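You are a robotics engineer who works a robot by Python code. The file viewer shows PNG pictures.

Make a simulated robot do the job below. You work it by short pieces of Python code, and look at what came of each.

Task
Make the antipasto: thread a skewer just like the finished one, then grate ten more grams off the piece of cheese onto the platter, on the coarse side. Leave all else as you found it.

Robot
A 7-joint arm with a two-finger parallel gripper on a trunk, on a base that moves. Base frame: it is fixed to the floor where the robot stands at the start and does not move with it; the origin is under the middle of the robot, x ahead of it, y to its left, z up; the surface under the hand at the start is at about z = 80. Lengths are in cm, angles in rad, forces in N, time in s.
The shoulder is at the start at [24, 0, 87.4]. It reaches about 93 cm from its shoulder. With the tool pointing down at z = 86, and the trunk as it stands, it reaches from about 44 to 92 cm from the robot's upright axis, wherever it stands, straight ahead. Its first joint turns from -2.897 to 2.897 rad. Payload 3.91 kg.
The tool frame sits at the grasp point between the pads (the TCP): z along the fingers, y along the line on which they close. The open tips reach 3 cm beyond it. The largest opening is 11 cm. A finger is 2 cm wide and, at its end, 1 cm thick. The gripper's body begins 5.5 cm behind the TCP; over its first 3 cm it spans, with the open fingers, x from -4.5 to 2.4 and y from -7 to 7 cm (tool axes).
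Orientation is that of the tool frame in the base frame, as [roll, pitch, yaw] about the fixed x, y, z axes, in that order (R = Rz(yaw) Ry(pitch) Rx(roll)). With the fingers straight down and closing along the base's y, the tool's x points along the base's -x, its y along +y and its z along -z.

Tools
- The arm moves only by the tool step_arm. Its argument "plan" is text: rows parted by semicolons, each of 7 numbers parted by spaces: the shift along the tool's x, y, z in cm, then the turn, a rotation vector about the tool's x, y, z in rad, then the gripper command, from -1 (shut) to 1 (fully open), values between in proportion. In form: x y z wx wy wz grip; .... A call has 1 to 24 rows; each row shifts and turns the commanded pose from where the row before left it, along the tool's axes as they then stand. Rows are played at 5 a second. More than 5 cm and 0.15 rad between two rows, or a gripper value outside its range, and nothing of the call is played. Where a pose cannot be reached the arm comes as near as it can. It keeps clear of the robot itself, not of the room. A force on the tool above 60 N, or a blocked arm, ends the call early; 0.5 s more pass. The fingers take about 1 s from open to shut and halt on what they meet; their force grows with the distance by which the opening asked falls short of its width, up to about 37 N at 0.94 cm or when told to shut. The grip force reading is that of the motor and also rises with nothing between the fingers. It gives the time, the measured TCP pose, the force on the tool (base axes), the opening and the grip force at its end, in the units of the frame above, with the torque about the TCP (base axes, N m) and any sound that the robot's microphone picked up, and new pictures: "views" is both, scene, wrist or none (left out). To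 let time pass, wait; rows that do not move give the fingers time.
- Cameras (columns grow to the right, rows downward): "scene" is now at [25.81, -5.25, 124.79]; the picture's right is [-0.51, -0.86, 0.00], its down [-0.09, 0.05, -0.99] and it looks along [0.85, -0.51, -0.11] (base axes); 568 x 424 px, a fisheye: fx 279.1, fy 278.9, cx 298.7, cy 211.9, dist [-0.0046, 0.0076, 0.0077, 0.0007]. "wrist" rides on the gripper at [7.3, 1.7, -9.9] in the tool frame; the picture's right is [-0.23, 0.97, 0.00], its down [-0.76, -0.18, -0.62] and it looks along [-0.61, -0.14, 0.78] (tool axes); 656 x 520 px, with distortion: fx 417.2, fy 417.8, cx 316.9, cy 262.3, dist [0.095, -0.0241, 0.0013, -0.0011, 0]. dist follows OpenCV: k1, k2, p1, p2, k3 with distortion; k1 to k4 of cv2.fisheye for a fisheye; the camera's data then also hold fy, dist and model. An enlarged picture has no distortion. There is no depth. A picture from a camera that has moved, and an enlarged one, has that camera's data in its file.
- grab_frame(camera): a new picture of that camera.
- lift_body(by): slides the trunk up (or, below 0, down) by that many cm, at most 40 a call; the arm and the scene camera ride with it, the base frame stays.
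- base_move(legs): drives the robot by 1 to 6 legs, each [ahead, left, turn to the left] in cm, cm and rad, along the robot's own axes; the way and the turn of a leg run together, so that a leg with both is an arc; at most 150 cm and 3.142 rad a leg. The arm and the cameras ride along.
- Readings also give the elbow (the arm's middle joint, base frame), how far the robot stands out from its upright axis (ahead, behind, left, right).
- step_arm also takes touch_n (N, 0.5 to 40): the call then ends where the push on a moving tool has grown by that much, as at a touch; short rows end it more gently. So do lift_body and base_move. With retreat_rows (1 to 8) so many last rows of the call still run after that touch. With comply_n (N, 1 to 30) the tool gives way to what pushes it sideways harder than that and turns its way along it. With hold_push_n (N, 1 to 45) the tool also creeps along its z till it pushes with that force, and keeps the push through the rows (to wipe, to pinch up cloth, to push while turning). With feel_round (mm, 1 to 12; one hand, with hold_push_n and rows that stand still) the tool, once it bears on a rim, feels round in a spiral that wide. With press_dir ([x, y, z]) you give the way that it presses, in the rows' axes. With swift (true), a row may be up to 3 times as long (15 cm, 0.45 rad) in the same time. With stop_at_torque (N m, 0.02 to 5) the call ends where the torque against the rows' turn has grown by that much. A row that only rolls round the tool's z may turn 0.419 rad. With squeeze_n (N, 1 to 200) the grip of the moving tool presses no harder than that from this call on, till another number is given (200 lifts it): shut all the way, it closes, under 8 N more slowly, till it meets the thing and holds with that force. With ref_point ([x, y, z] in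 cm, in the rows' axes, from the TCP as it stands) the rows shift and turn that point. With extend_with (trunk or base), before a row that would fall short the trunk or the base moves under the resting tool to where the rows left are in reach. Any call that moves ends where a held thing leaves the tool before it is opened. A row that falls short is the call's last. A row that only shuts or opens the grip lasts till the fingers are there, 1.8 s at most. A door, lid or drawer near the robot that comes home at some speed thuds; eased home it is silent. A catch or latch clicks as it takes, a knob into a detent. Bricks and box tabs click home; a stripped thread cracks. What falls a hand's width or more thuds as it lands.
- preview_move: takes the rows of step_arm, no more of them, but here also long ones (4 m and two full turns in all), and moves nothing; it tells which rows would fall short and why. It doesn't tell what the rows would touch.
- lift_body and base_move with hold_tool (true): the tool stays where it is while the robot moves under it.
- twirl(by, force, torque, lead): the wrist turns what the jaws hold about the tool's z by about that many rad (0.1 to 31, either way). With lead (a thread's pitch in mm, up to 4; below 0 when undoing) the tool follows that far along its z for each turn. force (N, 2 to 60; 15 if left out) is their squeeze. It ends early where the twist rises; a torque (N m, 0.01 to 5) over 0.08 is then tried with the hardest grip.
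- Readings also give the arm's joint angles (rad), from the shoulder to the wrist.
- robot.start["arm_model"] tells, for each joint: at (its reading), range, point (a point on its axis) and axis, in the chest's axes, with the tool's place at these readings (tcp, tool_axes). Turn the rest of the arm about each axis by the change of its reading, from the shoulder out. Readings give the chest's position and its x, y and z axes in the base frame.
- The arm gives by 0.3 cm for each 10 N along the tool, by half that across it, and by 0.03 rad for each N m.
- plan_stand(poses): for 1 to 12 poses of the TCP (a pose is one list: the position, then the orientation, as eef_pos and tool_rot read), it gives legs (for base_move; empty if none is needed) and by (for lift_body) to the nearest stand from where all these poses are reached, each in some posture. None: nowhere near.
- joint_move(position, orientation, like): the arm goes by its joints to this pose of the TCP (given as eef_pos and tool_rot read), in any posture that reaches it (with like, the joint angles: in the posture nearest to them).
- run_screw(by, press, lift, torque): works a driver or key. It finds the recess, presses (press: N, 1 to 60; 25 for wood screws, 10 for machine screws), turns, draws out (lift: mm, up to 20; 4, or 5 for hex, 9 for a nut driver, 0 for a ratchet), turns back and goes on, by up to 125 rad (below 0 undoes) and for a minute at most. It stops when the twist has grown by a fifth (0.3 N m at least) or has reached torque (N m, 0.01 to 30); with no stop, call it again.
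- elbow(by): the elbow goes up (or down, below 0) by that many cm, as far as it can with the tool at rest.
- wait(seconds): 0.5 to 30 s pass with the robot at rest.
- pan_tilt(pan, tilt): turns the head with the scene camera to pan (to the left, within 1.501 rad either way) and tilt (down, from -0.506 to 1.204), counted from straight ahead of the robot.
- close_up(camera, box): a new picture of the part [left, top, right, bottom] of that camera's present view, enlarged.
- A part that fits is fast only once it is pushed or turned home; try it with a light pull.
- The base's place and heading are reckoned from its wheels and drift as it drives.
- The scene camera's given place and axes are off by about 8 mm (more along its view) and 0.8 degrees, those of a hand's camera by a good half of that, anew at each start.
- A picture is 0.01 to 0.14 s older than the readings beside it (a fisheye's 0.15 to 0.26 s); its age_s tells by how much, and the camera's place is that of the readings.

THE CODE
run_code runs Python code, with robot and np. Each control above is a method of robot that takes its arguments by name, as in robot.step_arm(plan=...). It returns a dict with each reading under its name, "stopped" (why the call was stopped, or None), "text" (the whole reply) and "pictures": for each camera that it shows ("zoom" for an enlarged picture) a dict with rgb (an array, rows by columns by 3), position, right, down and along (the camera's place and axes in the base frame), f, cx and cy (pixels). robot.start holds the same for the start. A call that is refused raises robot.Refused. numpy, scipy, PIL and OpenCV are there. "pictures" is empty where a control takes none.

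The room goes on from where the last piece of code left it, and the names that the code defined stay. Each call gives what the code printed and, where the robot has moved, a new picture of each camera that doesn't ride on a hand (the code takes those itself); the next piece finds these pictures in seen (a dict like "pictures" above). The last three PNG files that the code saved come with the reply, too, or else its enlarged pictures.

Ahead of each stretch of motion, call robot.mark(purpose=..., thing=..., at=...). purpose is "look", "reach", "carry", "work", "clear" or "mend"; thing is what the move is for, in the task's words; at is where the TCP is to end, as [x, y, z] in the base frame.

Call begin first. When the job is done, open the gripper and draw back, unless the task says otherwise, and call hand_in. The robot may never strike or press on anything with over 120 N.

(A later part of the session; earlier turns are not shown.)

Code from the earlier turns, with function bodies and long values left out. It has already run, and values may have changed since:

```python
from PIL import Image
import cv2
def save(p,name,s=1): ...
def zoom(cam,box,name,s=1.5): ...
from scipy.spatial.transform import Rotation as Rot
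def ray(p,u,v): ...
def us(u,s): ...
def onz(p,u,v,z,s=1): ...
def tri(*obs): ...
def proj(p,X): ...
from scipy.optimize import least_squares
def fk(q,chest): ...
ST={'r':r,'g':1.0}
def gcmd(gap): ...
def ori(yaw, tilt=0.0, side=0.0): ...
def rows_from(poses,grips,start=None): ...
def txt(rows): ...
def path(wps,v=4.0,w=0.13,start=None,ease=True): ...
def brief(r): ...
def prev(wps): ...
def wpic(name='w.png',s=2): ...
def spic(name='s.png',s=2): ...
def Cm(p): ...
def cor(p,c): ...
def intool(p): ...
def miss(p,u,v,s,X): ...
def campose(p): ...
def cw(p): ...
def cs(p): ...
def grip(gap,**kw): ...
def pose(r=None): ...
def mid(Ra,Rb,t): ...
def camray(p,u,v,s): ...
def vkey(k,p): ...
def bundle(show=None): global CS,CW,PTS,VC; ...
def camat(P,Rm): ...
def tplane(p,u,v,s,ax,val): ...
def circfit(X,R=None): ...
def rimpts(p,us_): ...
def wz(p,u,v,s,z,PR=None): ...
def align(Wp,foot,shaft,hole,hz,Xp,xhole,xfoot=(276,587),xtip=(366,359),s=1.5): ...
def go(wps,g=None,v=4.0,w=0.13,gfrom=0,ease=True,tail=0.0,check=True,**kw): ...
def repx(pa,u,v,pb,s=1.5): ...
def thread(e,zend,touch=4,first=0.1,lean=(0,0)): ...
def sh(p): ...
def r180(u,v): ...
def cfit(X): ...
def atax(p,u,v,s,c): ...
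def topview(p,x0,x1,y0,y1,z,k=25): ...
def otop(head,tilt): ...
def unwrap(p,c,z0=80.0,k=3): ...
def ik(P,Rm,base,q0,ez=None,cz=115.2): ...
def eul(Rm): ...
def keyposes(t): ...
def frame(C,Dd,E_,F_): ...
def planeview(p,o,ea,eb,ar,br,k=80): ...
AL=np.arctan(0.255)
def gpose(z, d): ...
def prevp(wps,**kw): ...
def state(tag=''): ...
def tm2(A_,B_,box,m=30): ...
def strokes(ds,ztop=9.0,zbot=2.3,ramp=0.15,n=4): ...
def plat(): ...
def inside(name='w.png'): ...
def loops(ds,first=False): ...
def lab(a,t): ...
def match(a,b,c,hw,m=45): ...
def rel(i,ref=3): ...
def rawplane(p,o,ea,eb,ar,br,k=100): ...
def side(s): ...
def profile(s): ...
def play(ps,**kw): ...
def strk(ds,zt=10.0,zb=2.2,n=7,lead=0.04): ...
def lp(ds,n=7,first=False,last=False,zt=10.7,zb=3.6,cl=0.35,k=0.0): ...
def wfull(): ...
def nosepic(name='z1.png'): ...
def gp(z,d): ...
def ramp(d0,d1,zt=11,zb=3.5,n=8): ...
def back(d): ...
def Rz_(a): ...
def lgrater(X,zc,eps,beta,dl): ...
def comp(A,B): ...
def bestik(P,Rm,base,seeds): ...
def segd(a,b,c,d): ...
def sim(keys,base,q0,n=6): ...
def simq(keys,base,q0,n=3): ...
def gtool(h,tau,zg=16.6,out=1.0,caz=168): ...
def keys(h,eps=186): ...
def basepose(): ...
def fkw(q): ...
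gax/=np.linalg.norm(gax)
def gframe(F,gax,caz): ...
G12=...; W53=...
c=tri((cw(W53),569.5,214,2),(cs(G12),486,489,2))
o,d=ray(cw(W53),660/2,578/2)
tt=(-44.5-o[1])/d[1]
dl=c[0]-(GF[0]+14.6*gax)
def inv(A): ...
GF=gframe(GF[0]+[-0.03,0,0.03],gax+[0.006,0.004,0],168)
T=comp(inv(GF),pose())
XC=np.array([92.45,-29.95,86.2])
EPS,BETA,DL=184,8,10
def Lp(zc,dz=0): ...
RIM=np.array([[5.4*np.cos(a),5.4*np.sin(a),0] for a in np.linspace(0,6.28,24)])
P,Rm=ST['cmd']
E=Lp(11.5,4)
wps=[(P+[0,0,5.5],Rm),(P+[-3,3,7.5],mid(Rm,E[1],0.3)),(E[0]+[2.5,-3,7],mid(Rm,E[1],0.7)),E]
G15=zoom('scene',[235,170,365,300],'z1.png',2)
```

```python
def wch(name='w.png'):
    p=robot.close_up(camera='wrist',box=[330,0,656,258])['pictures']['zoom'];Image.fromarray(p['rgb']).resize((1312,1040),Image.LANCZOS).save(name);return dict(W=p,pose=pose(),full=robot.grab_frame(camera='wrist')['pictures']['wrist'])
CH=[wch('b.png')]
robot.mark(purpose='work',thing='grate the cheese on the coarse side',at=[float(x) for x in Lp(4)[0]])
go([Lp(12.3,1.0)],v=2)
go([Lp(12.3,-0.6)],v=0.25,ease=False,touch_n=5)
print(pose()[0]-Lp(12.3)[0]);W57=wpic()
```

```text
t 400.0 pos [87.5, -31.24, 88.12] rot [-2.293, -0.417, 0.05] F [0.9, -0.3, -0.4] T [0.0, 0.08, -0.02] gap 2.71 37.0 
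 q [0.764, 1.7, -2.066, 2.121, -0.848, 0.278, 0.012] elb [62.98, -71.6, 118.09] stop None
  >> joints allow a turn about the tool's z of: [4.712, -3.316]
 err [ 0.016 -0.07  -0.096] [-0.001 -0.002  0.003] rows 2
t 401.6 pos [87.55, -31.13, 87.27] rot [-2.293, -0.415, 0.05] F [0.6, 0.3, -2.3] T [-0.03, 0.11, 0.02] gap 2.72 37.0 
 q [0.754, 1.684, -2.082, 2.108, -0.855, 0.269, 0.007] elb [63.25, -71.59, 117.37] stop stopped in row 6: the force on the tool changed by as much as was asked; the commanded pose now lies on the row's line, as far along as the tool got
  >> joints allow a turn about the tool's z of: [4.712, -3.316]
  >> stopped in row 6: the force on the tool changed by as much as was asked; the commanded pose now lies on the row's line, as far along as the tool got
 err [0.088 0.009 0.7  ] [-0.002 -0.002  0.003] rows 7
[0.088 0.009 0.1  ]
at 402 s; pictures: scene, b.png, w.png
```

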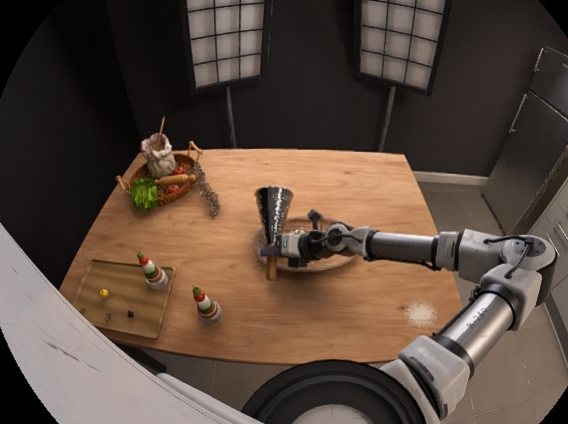

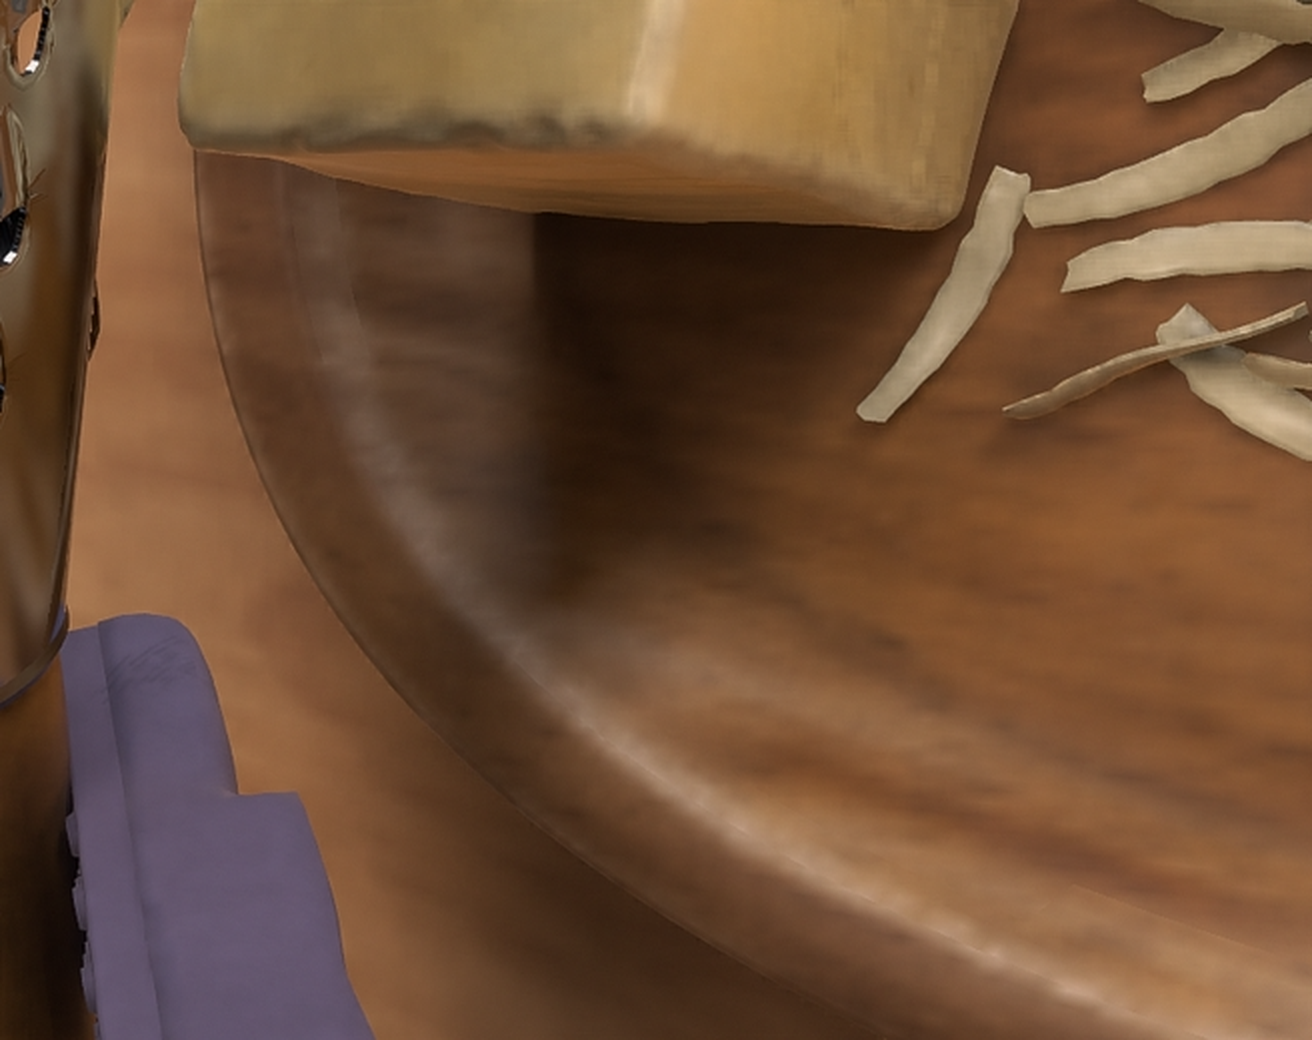

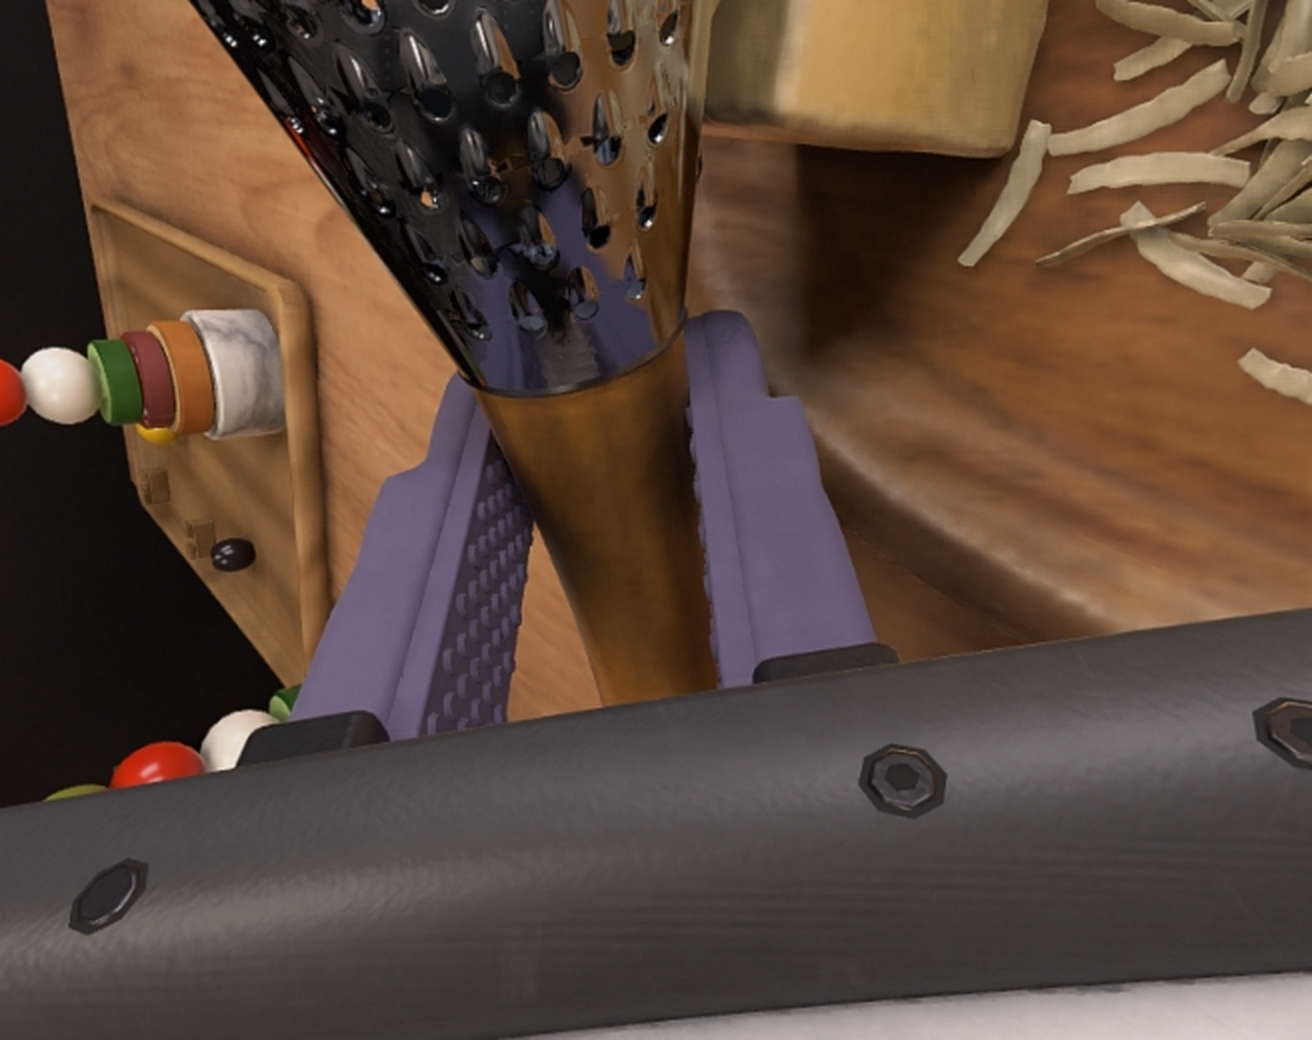

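```python
ST['cmd']=Lp(12.3,0.1)
play([Lp(12.0,-0.2),Lp(11,-0.3),Lp(10,-0.35),Lp(9,-0.4),Lp(8,-0.45),Lp(8,-0.45),Lp(8,-0.45)])
print(pose()[0]-Lp(8)[0]);W58=wpic();G16=zoom('scene',[235,180,365,310],'z1.png',2)
```

```text
t 403.1 pos [82.99, -31.38, 86.33] rot [-2.295, -0.423, 0.046] F [0.3, -1.2, 0.6] T [0.01, -0.06, 0.0] gap 2.72 37.3 
 q [0.801, 1.721, -2.164, 2.231, -0.895, 0.166, -0.002] elb [61.6, -72.41, 118.69] stop None
  >> mean force: [0.05, 0.06, 0.79]
  >> joints allow a turn about the tool's z of: [5.061, -3.316]
[-0.117  0.052 -0.338]
at 403 s; pictures: scene, w.png, z1.png
```

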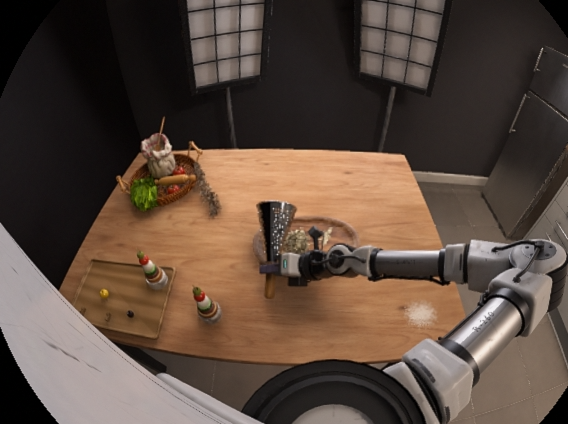

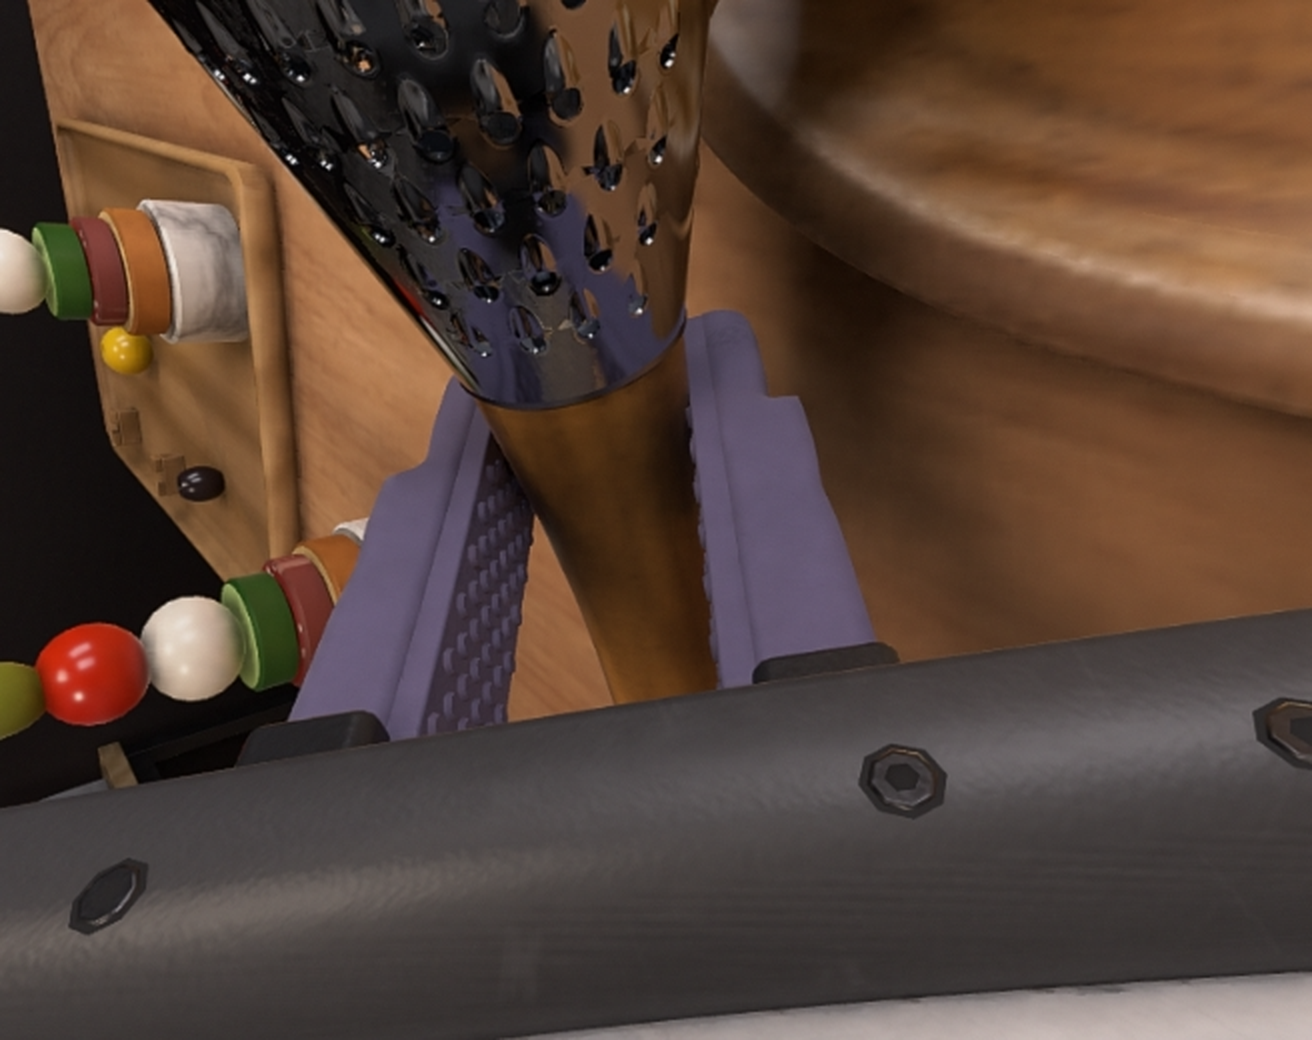

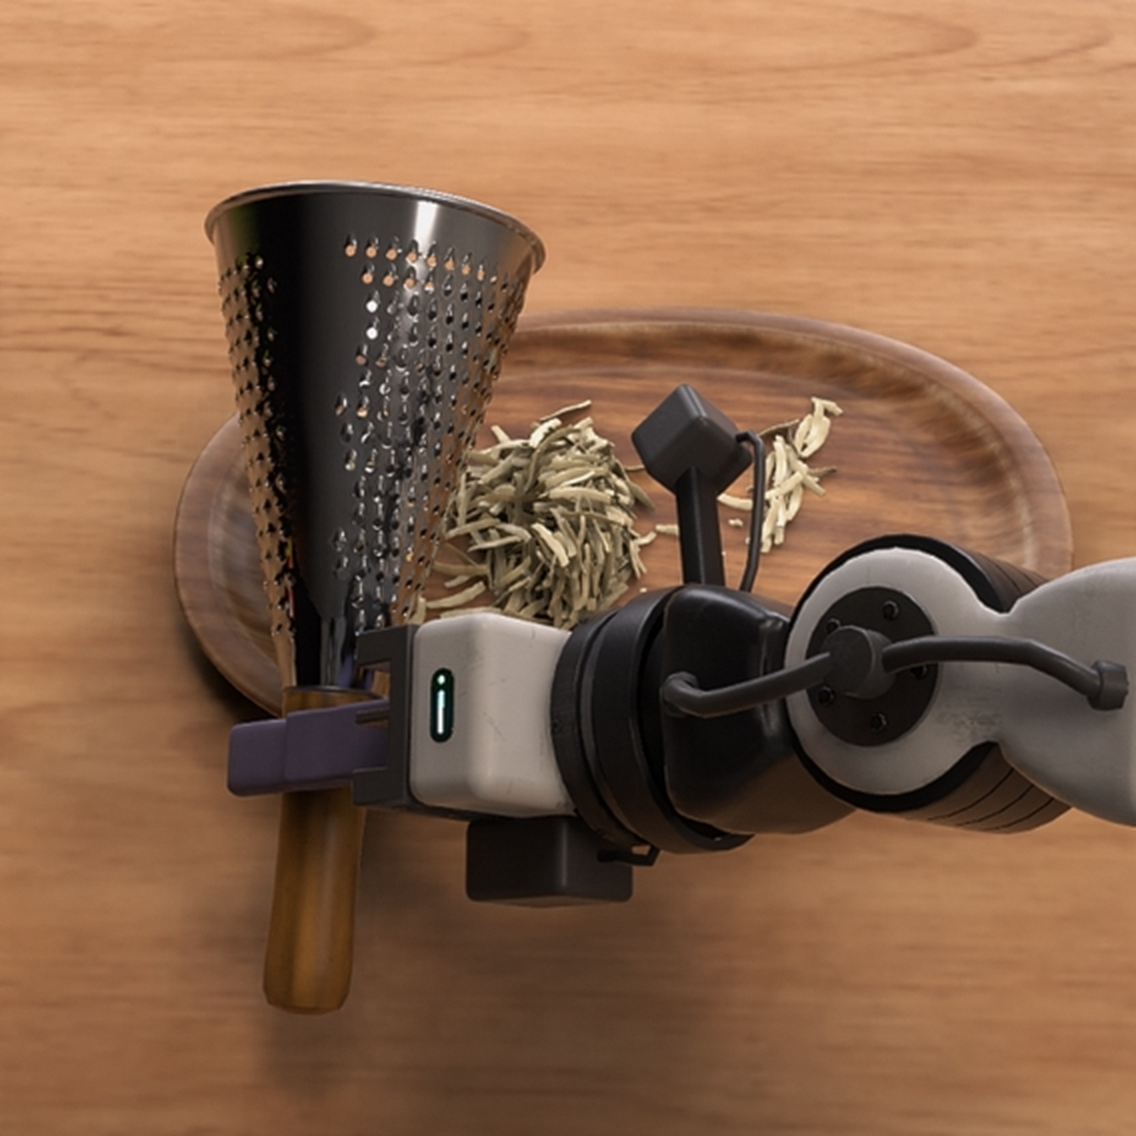

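```python
G17=zoom('scene',[300,215,345,260],'z2.png',2)
play([Lp(7.5,-0.65),Lp(7,-0.85),Lp(6.5,-1.0),Lp(6.5,-1.0),Lp(6.5,-1.0),Lp(6.5,-1.0)])
print(pose()[0]-Lp(6.5)[0]);W59=wpic();G18=zoom('scene',[235,180,365,310],'z1.png',2)
```

```text
t 404.5 pos [81.51, -31.48, 85.59] rot [-2.292, -0.416, 0.049] F [0.1, -1.0, -1.1] T [0.01, 0.08, -0.02] gap 2.72 36.7 
 q [0.813, 1.723, -2.199, 2.26, -0.909, 0.138, -0.01] elb [60.89, -72.47, 118.64] stop None
  >> mean force: [-0.11, -0.24, -1.18]
  >> joints allow a turn about the tool's z of: [5.061, -3.316]
[ 0.012 -0.008 -0.863]
at 405 s; pictures: scene, z2.png, w.png, z1.png
```

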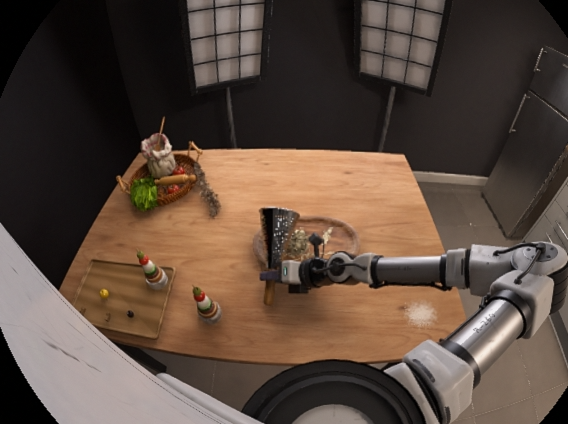

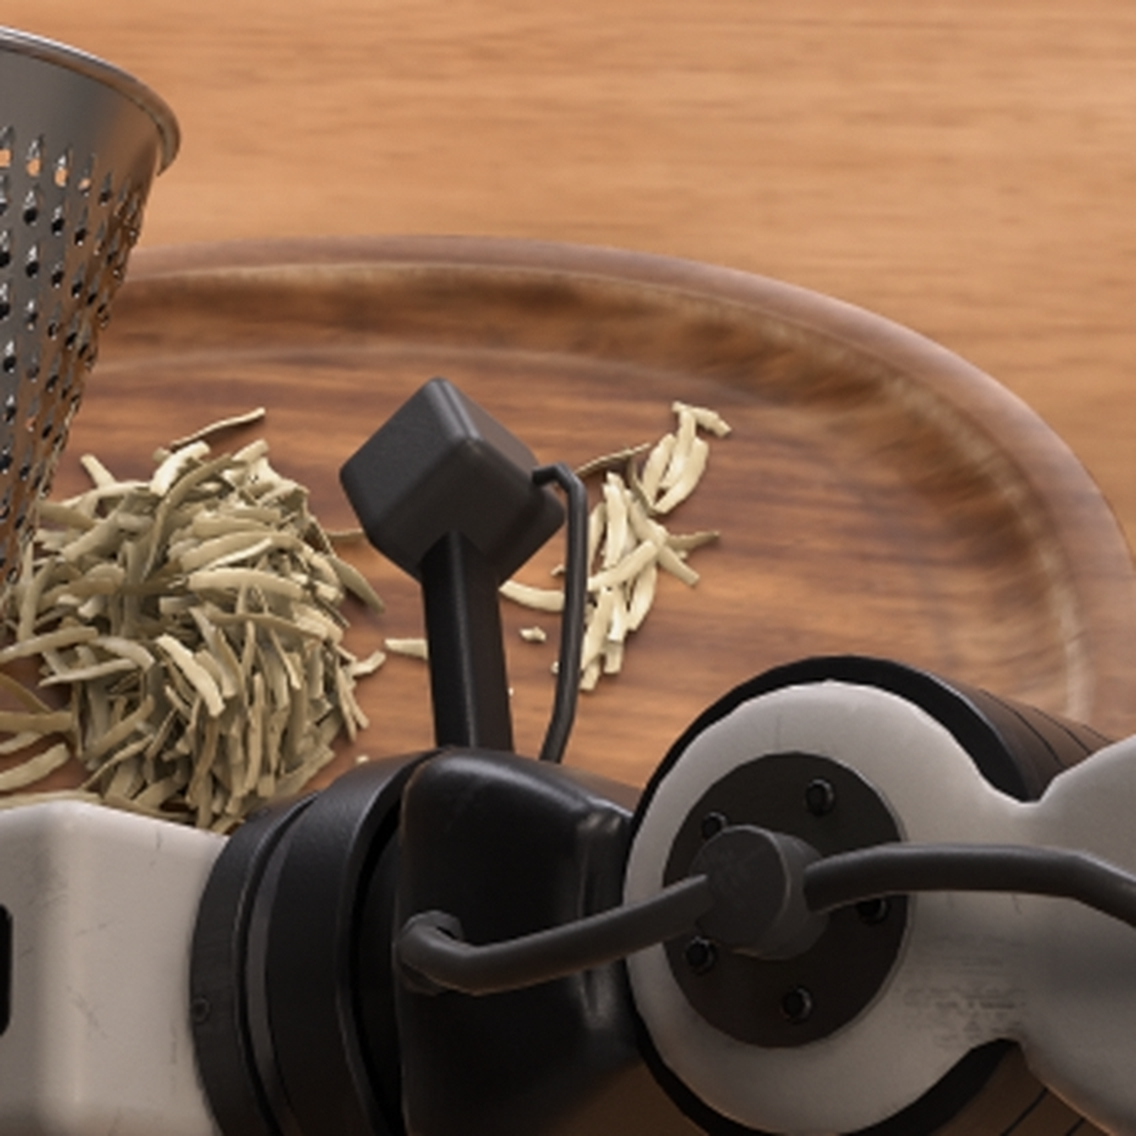

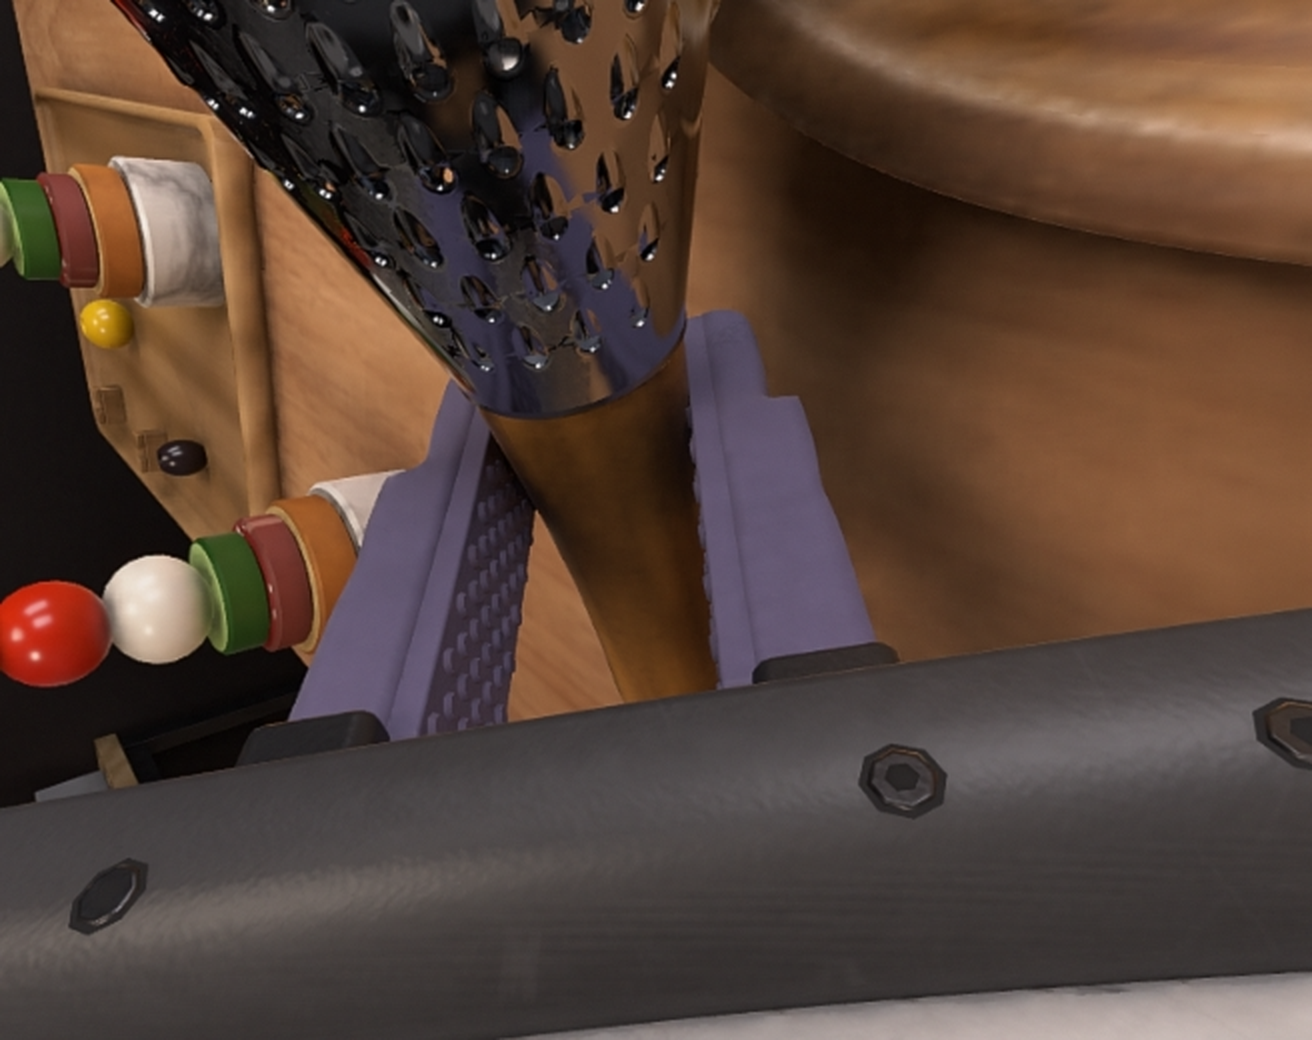

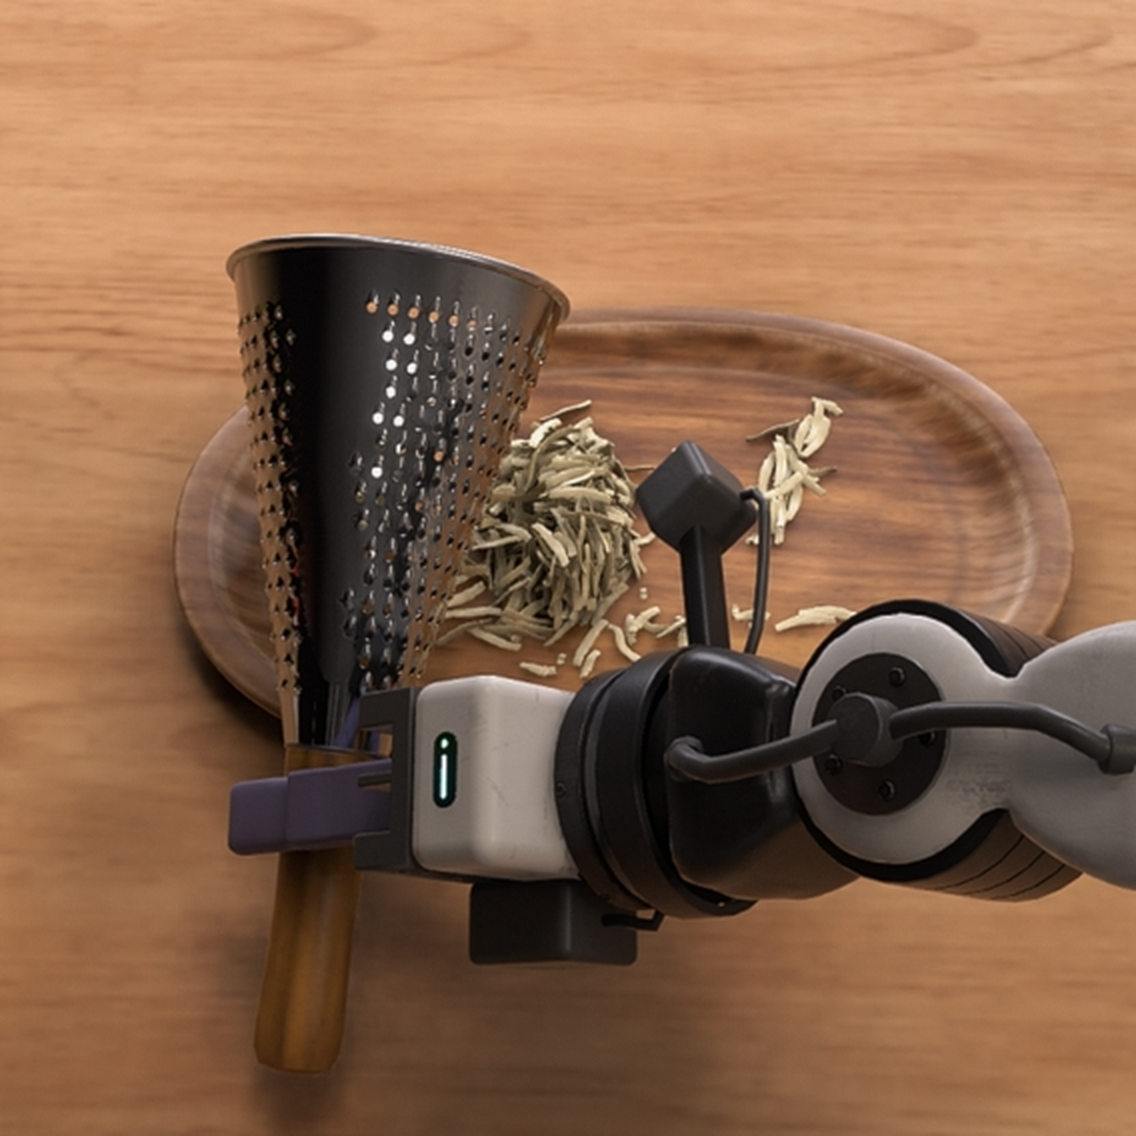

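```python
go([Lp(7,1.5),Lp(12.3,3.0)],v=3)
CH.append(wch('b.png'));W60=wpic();G19=zoom('scene',[235,170,365,300],'z1.png',2)
```

```text
t 405.6 pos [87.5, -31.34, 90.42] rot [-2.292, -0.416, 0.049] F [-0.5, 0.3, -2.9] T [-0.02, 0.08, -0.04] gap 2.72 37.1 
 q [0.784, 1.74, -2.025, 2.145, -0.815, 0.298, 0.024] elb [62.52, -71.57, 119.57] stop None
  >> joints allow a turn about the tool's z of: [4.712, -3.316]
 err [-0.018 -0.213  0.173] [-0.001 -0.002  0.003] rows 3
at 406 s; pictures: scene, b.png, w.png, z1.png
```

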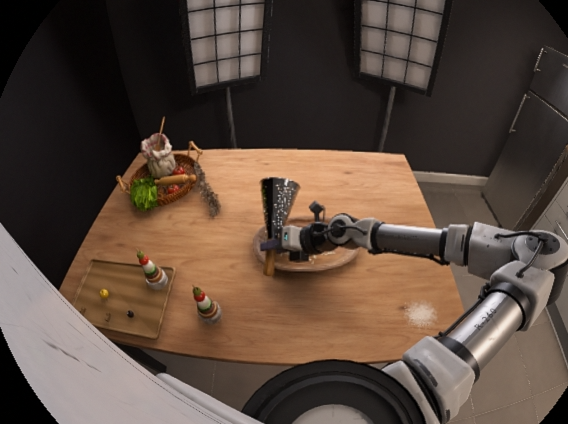

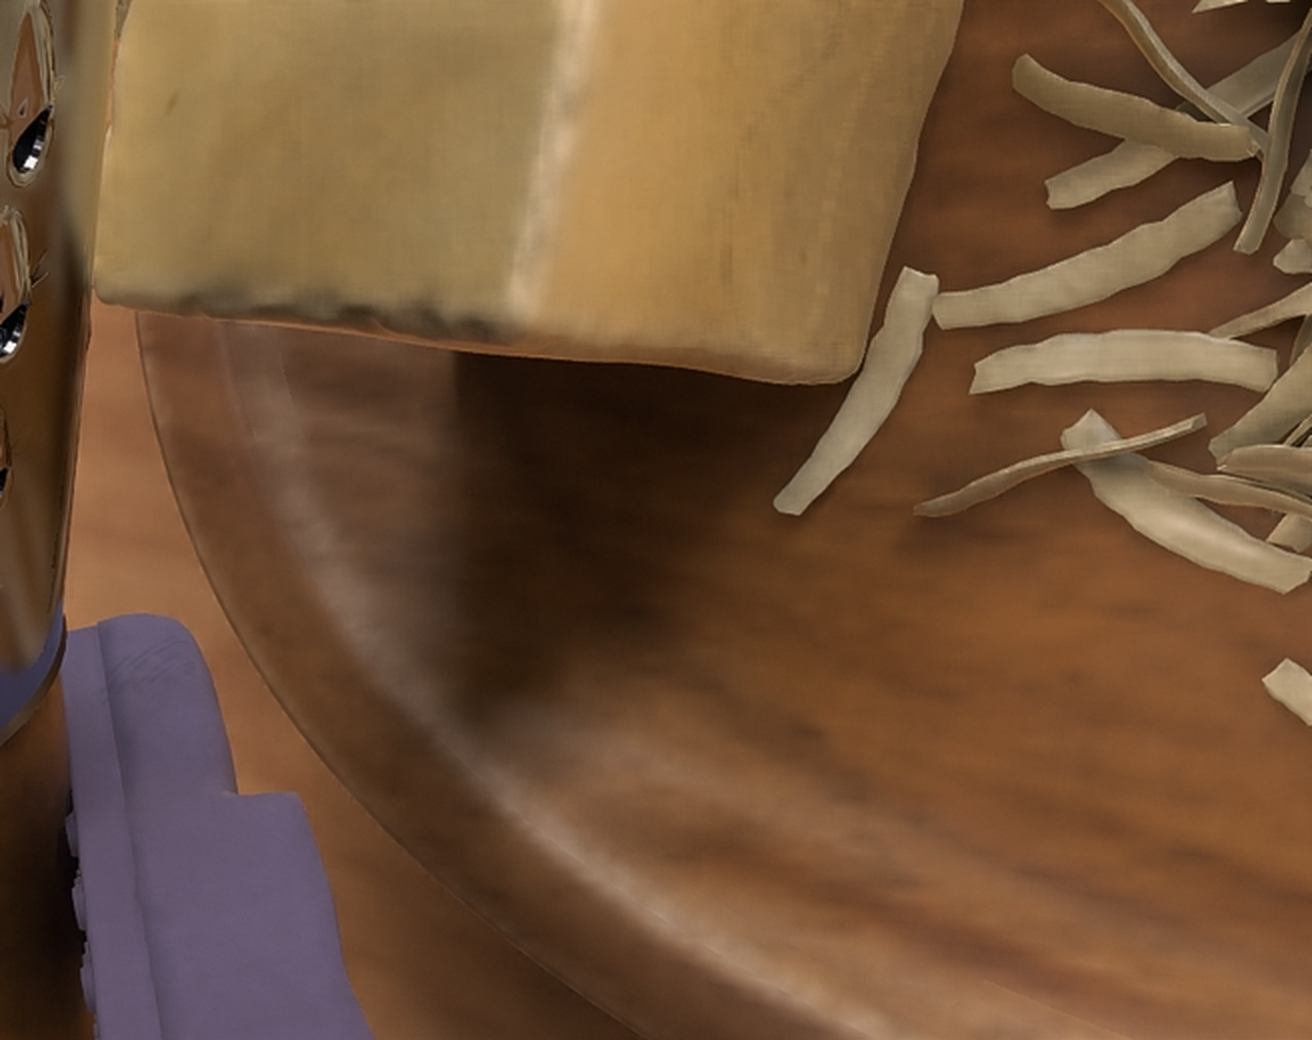

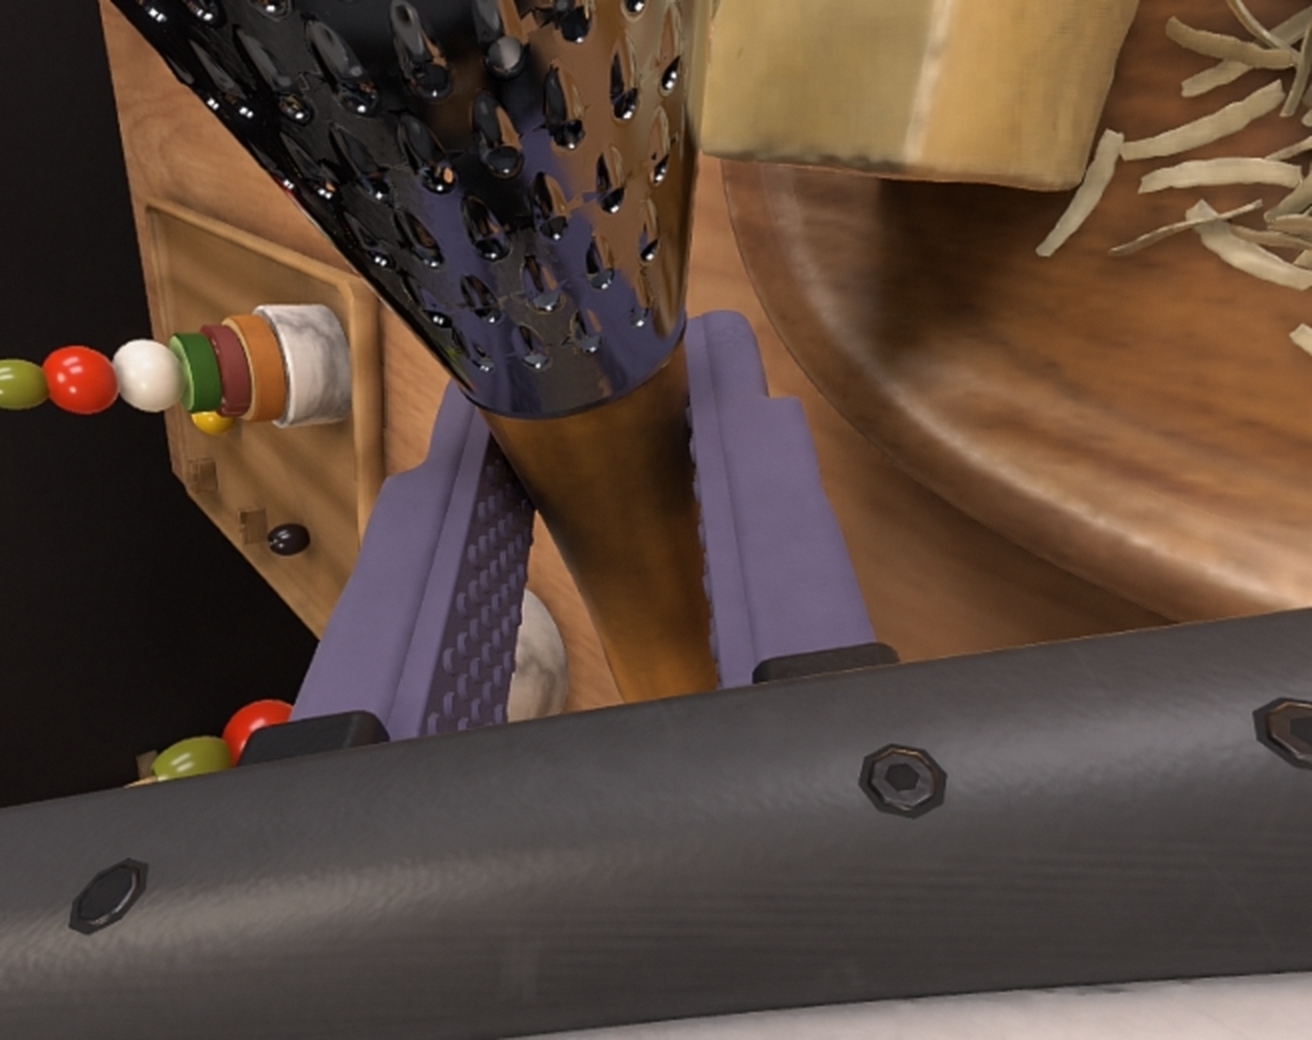

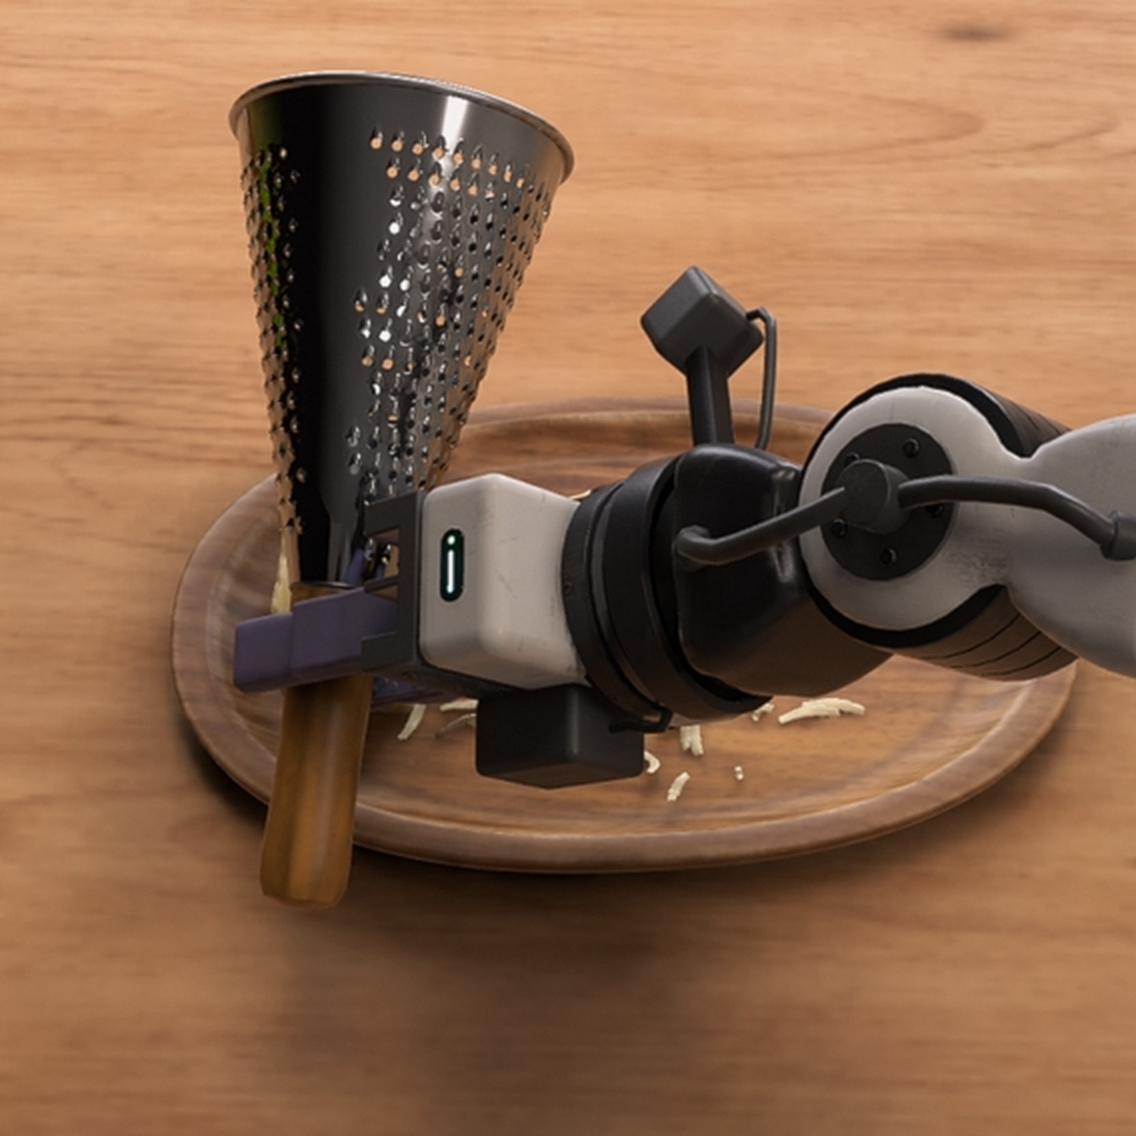

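```python
def ringres(K,G,pts,s=2,R0=5.42,z0=0.15):
    k=cs(K);a=np.linspace(0,2*np.pi,1441);X=G[0]+np.stack([R0*np.cos(a),R0*np.sin(a),z0+0*a],1)@G[1].T;d=X-k['position']
    U=np.stack([(d@k['right'])/(d@k['along'])*k['f']+k['cx'],(d@k['down'])/(d@k['along'])*k['f']+k['cy']],1)*s
    return np.array([cv2.pointPolygonTest(U.astype('f4'),(float(u),float(v)),True) for u,v in pts])
def piv(x):
    Rp_=Rot.from_rotvec([0,x[0],x[1]]).as_matrix();c=np.array([1.,0,1]);return comp((c-Rp_@c,Rp_),inv(T))
for K,ps_,pts in ((G15,CH[0]['pose'],[(165,155),(200,103),(270,78),(335,71),(420,85),(480,116),(509,162)]),(G19,CH[1]['pose'],[(230,120),(262,85),(355,70),(450,82),(540,120),(574,160)])):
    so=least_squares(lambda x:ringres(K,comp(ps_,piv(x)),pts,R0=x[2]),[0.05,0.01,5.45],diff_step=1e-3,x_scale=[.1,.1,1]);print(np.degrees(so.x[:2]),so.x[2],so.fun.round(1))
T2=inv(piv([so.x[0],0]))
def ctool(zg=7.5,back=0.0):
    Rt=otop(0,90-np.degrees(AL));return np.array([-(5.3-0.255*zg),0,zg])+(5.5-back)*Rt[:,2],Rt
GS=(np.array([96.2,-45.4,80.85]),Rz_(88));TC=ctool()
sd=comp(GS,T2);print(sd[0],sd[1][:,2])
up=(sd[0]+[0,0,7],sd[1]);bk=(sd[0]-6*sd[1][:,2],sd[1]);pg=comp(GS,ctool(12,10))
sim([('now',pose()),('up',up),('set',sd),('back',bk)],basepose(),ST['r']['joint angles'])
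sim([('pg',pg),('g',comp(GS,TC)),('lift',comp((GS[0]+[0,0,8],GS[1]),TC)),('L0',comp(lgrater(XC,12.5,184,6,0),TC)),('L1',comp(lgrater(XC,3.5,184,6,0),TC)),('dump',comp((GS[0]+[0,0,6],Rz_(80)),TC)),('final',comp((np.array([125.7,-29.7,80.0]),Rz_(26)),TC))],basepose(),[0.6,1.53,-1.95,1.27,-0.12,1.6,-1.98])
```

```text
[0.42  0.497] 5.504497552461966 [-0.1  2.2 -0.3 -3.4 -1.8  1.7  0.2]
[8.89  1.034] 5.542655369007025 [ 0.5  0.5 -2.  -2.2  0.9  0.5]
[ 95.169 -45.986  97.232] [0.861 0.494 0.121]
now      margin/q6/skewer [ 0.43  0.45 22.08] q [ 0.85  1.57 -1.93  2.14 -1.16  0.45  0.28] elb [ 60. -73. 114.] wr [ 83. -47. 103.] P [ 87.5 -31.3  90.4] low 87.1 86.6
up       margin/q6/skewer [ 0.37  0.46 24.73] q [ 1.16  1.56 -1.96  2.2   1.79  0.48 -0.45] elb [ 50. -76. 113.] wr [ 78. -56. 102.] P [ 95.2 -46.  104.2] low 100.7 102.9
set      margin/q6/skewer [ 0.38  0.49 36.35] q [ 1.11  1.48 -2.11  2.1   1.61  0.56 -0.39] elb [ 51. -76. 110.] wr [ 78. -56.  95.] P [ 95.2 -46.   97.2] low 93.7 95.9
back     margin/q6/skewer [ 0.39  0.54 36.46] q [ 1.3   1.47 -2.16  2.18  1.38  0.54 -0.24] elb [ 45. -76. 110.] wr [ 72. -59.  94.] P [ 90.  -48.9  96.5] low 92.9 95.2
pg       margin/q6/skewer [ 0.62  1.34 43.55] q [ 0.81  1.52 -1.95  1.29 -0.12  1.34 -1.91] elb [ 62. -72. 112.] wr [ 95. -72.  99.] P [ 96. -52.  94.] low 91.0 92.3
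g        margin/q6/skewer [ 0.54  1.14 36.96] q [ 0.72  1.43 -2.03  1.35 -0.12  1.14 -1.98] elb [ 64. -70. 109.] wr [ 96. -63.  92.] P [ 96.3 -43.5  87. ] low 84.0 85.3
lift     margin/q6/skewer [ 0.56  1.13 36.96] q [ 0.78  1.53 -1.93  1.48 -0.12  1.13 -1.85] elb [ 63. -72. 113.] wr [ 96. -63. 100.] P [ 96.3 -43.5  95. ] low 92.0 93.3
L0       margin/q6/skewer [ 0.51  0.96 19.66] q [ 0.39  1.6  -1.85  2.01 -2.29  1.14 -1.72] elb [ 73. -62. 115.] wr [ 87. -30. 105.] P [ 98.3 -29.5  88.6] low 91.7 85.5
L1       margin/q6/skewer [ 0.27  1.16 14.65] q [ 0.48  1.59 -1.91  2.29 -2.42  1.26 -1.54] elb [ 71. -65. 115.] wr [ 78. -31. 104.] P [ 89.1 -30.2  87.6] low 90.8 84.6
dump     margin/q6/skewer [ 0.37  0.85 17.24] q [ 0.83  1.51 -1.95  1.56 -0.11  0.96 -1.86] elb [ 61. -73. 112.] wr [ 93. -63.  98.] P [ 96.5 -43.5  93. ] low 90.0 91.3
final    margin/q6/skewer [ 0.    0.06 33.59] q [ 0.01  1.23 -1.66  0.76  1.25  0.06 -3.  ] elb [ 77. -49. 103.] wr [110. -38.  91.] P [127.4 -28.8  86.1] low 83.1 84.4
at 406 s; pictures: none, as the robot has not moved
```

```python
robot.mark(purpose='mend',thing='grater',at=[float(x) for x in sd[0]])
P,Rm=ST['cmd'];E=(sd[0]+[0,0,1.5],sd[1])
wps=[(P+[1.5,-3,6],mid(Rm,sd[1],0.25)),(sd[0]+[-2,2,6.5],mid(Rm,sd[1],0.75)),(sd[0]+[0,0,5],sd[1]),E]
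for p_ in path(wps,start=(P,Rm)):
    g_=comp(p_,inv(T2));X=g_[0]+RIM@g_[1].T;print(X[X[:,2].argmin()].round(1),end=' ')
go(wps,v=3,w=0.12)
G20=zoom('scene',[248,165,364,280],'z1.png',2);K9=zoom('scene',[254,220,294,260],'z2.png',2);W61=wpic()
```

```text
[105.  -32.7  92.6] [105.3 -34.3  92.5] [105.4 -35.8  92.3] [104.9 -38.6  91.9] [104.6 -39.8  91.2] [104.2 -41.   90.6] [103.8 -42.2  90. ] [103.2 -43.2  89.5] [101.7 -45.4  89.1] [100.9 -46.   88.6] [100.  -46.5  88.3] [ 99.1 -46.6  87.9] [ 98.1 -46.4  87.5] [ 97.2 -45.9  87. ] [ 96.3 -45.1  86.6] [ 95.6 -44.1  86.3] [ 94.9 -43.   86.1] [ 93.  -42.6  85.9] [ 96.7 -50.8  84.9] [ 96.7 -50.8  82.4] t 410.5 pos [95.29, -46.04, 98.99] rot [-0.036, 1.453, 0.483] F [-0.1, -1.3, -1.1] T [0.01, 0.04, 0.03] gap 2.72 37.3 
 q [1.326, 1.012, -1.836, 2.133, 0.213, 0.031, 0.75] elb [44.18, -70.71, 95.38] stop None
  >> joints allow a turn about the tool's z of: [3.316, -5.236]
 err [0.142 0.002 0.271] [-0.002  0.004 -0.002] rows 22
at 410 s; pictures: scene, z1.png, z2.png, w.png
```

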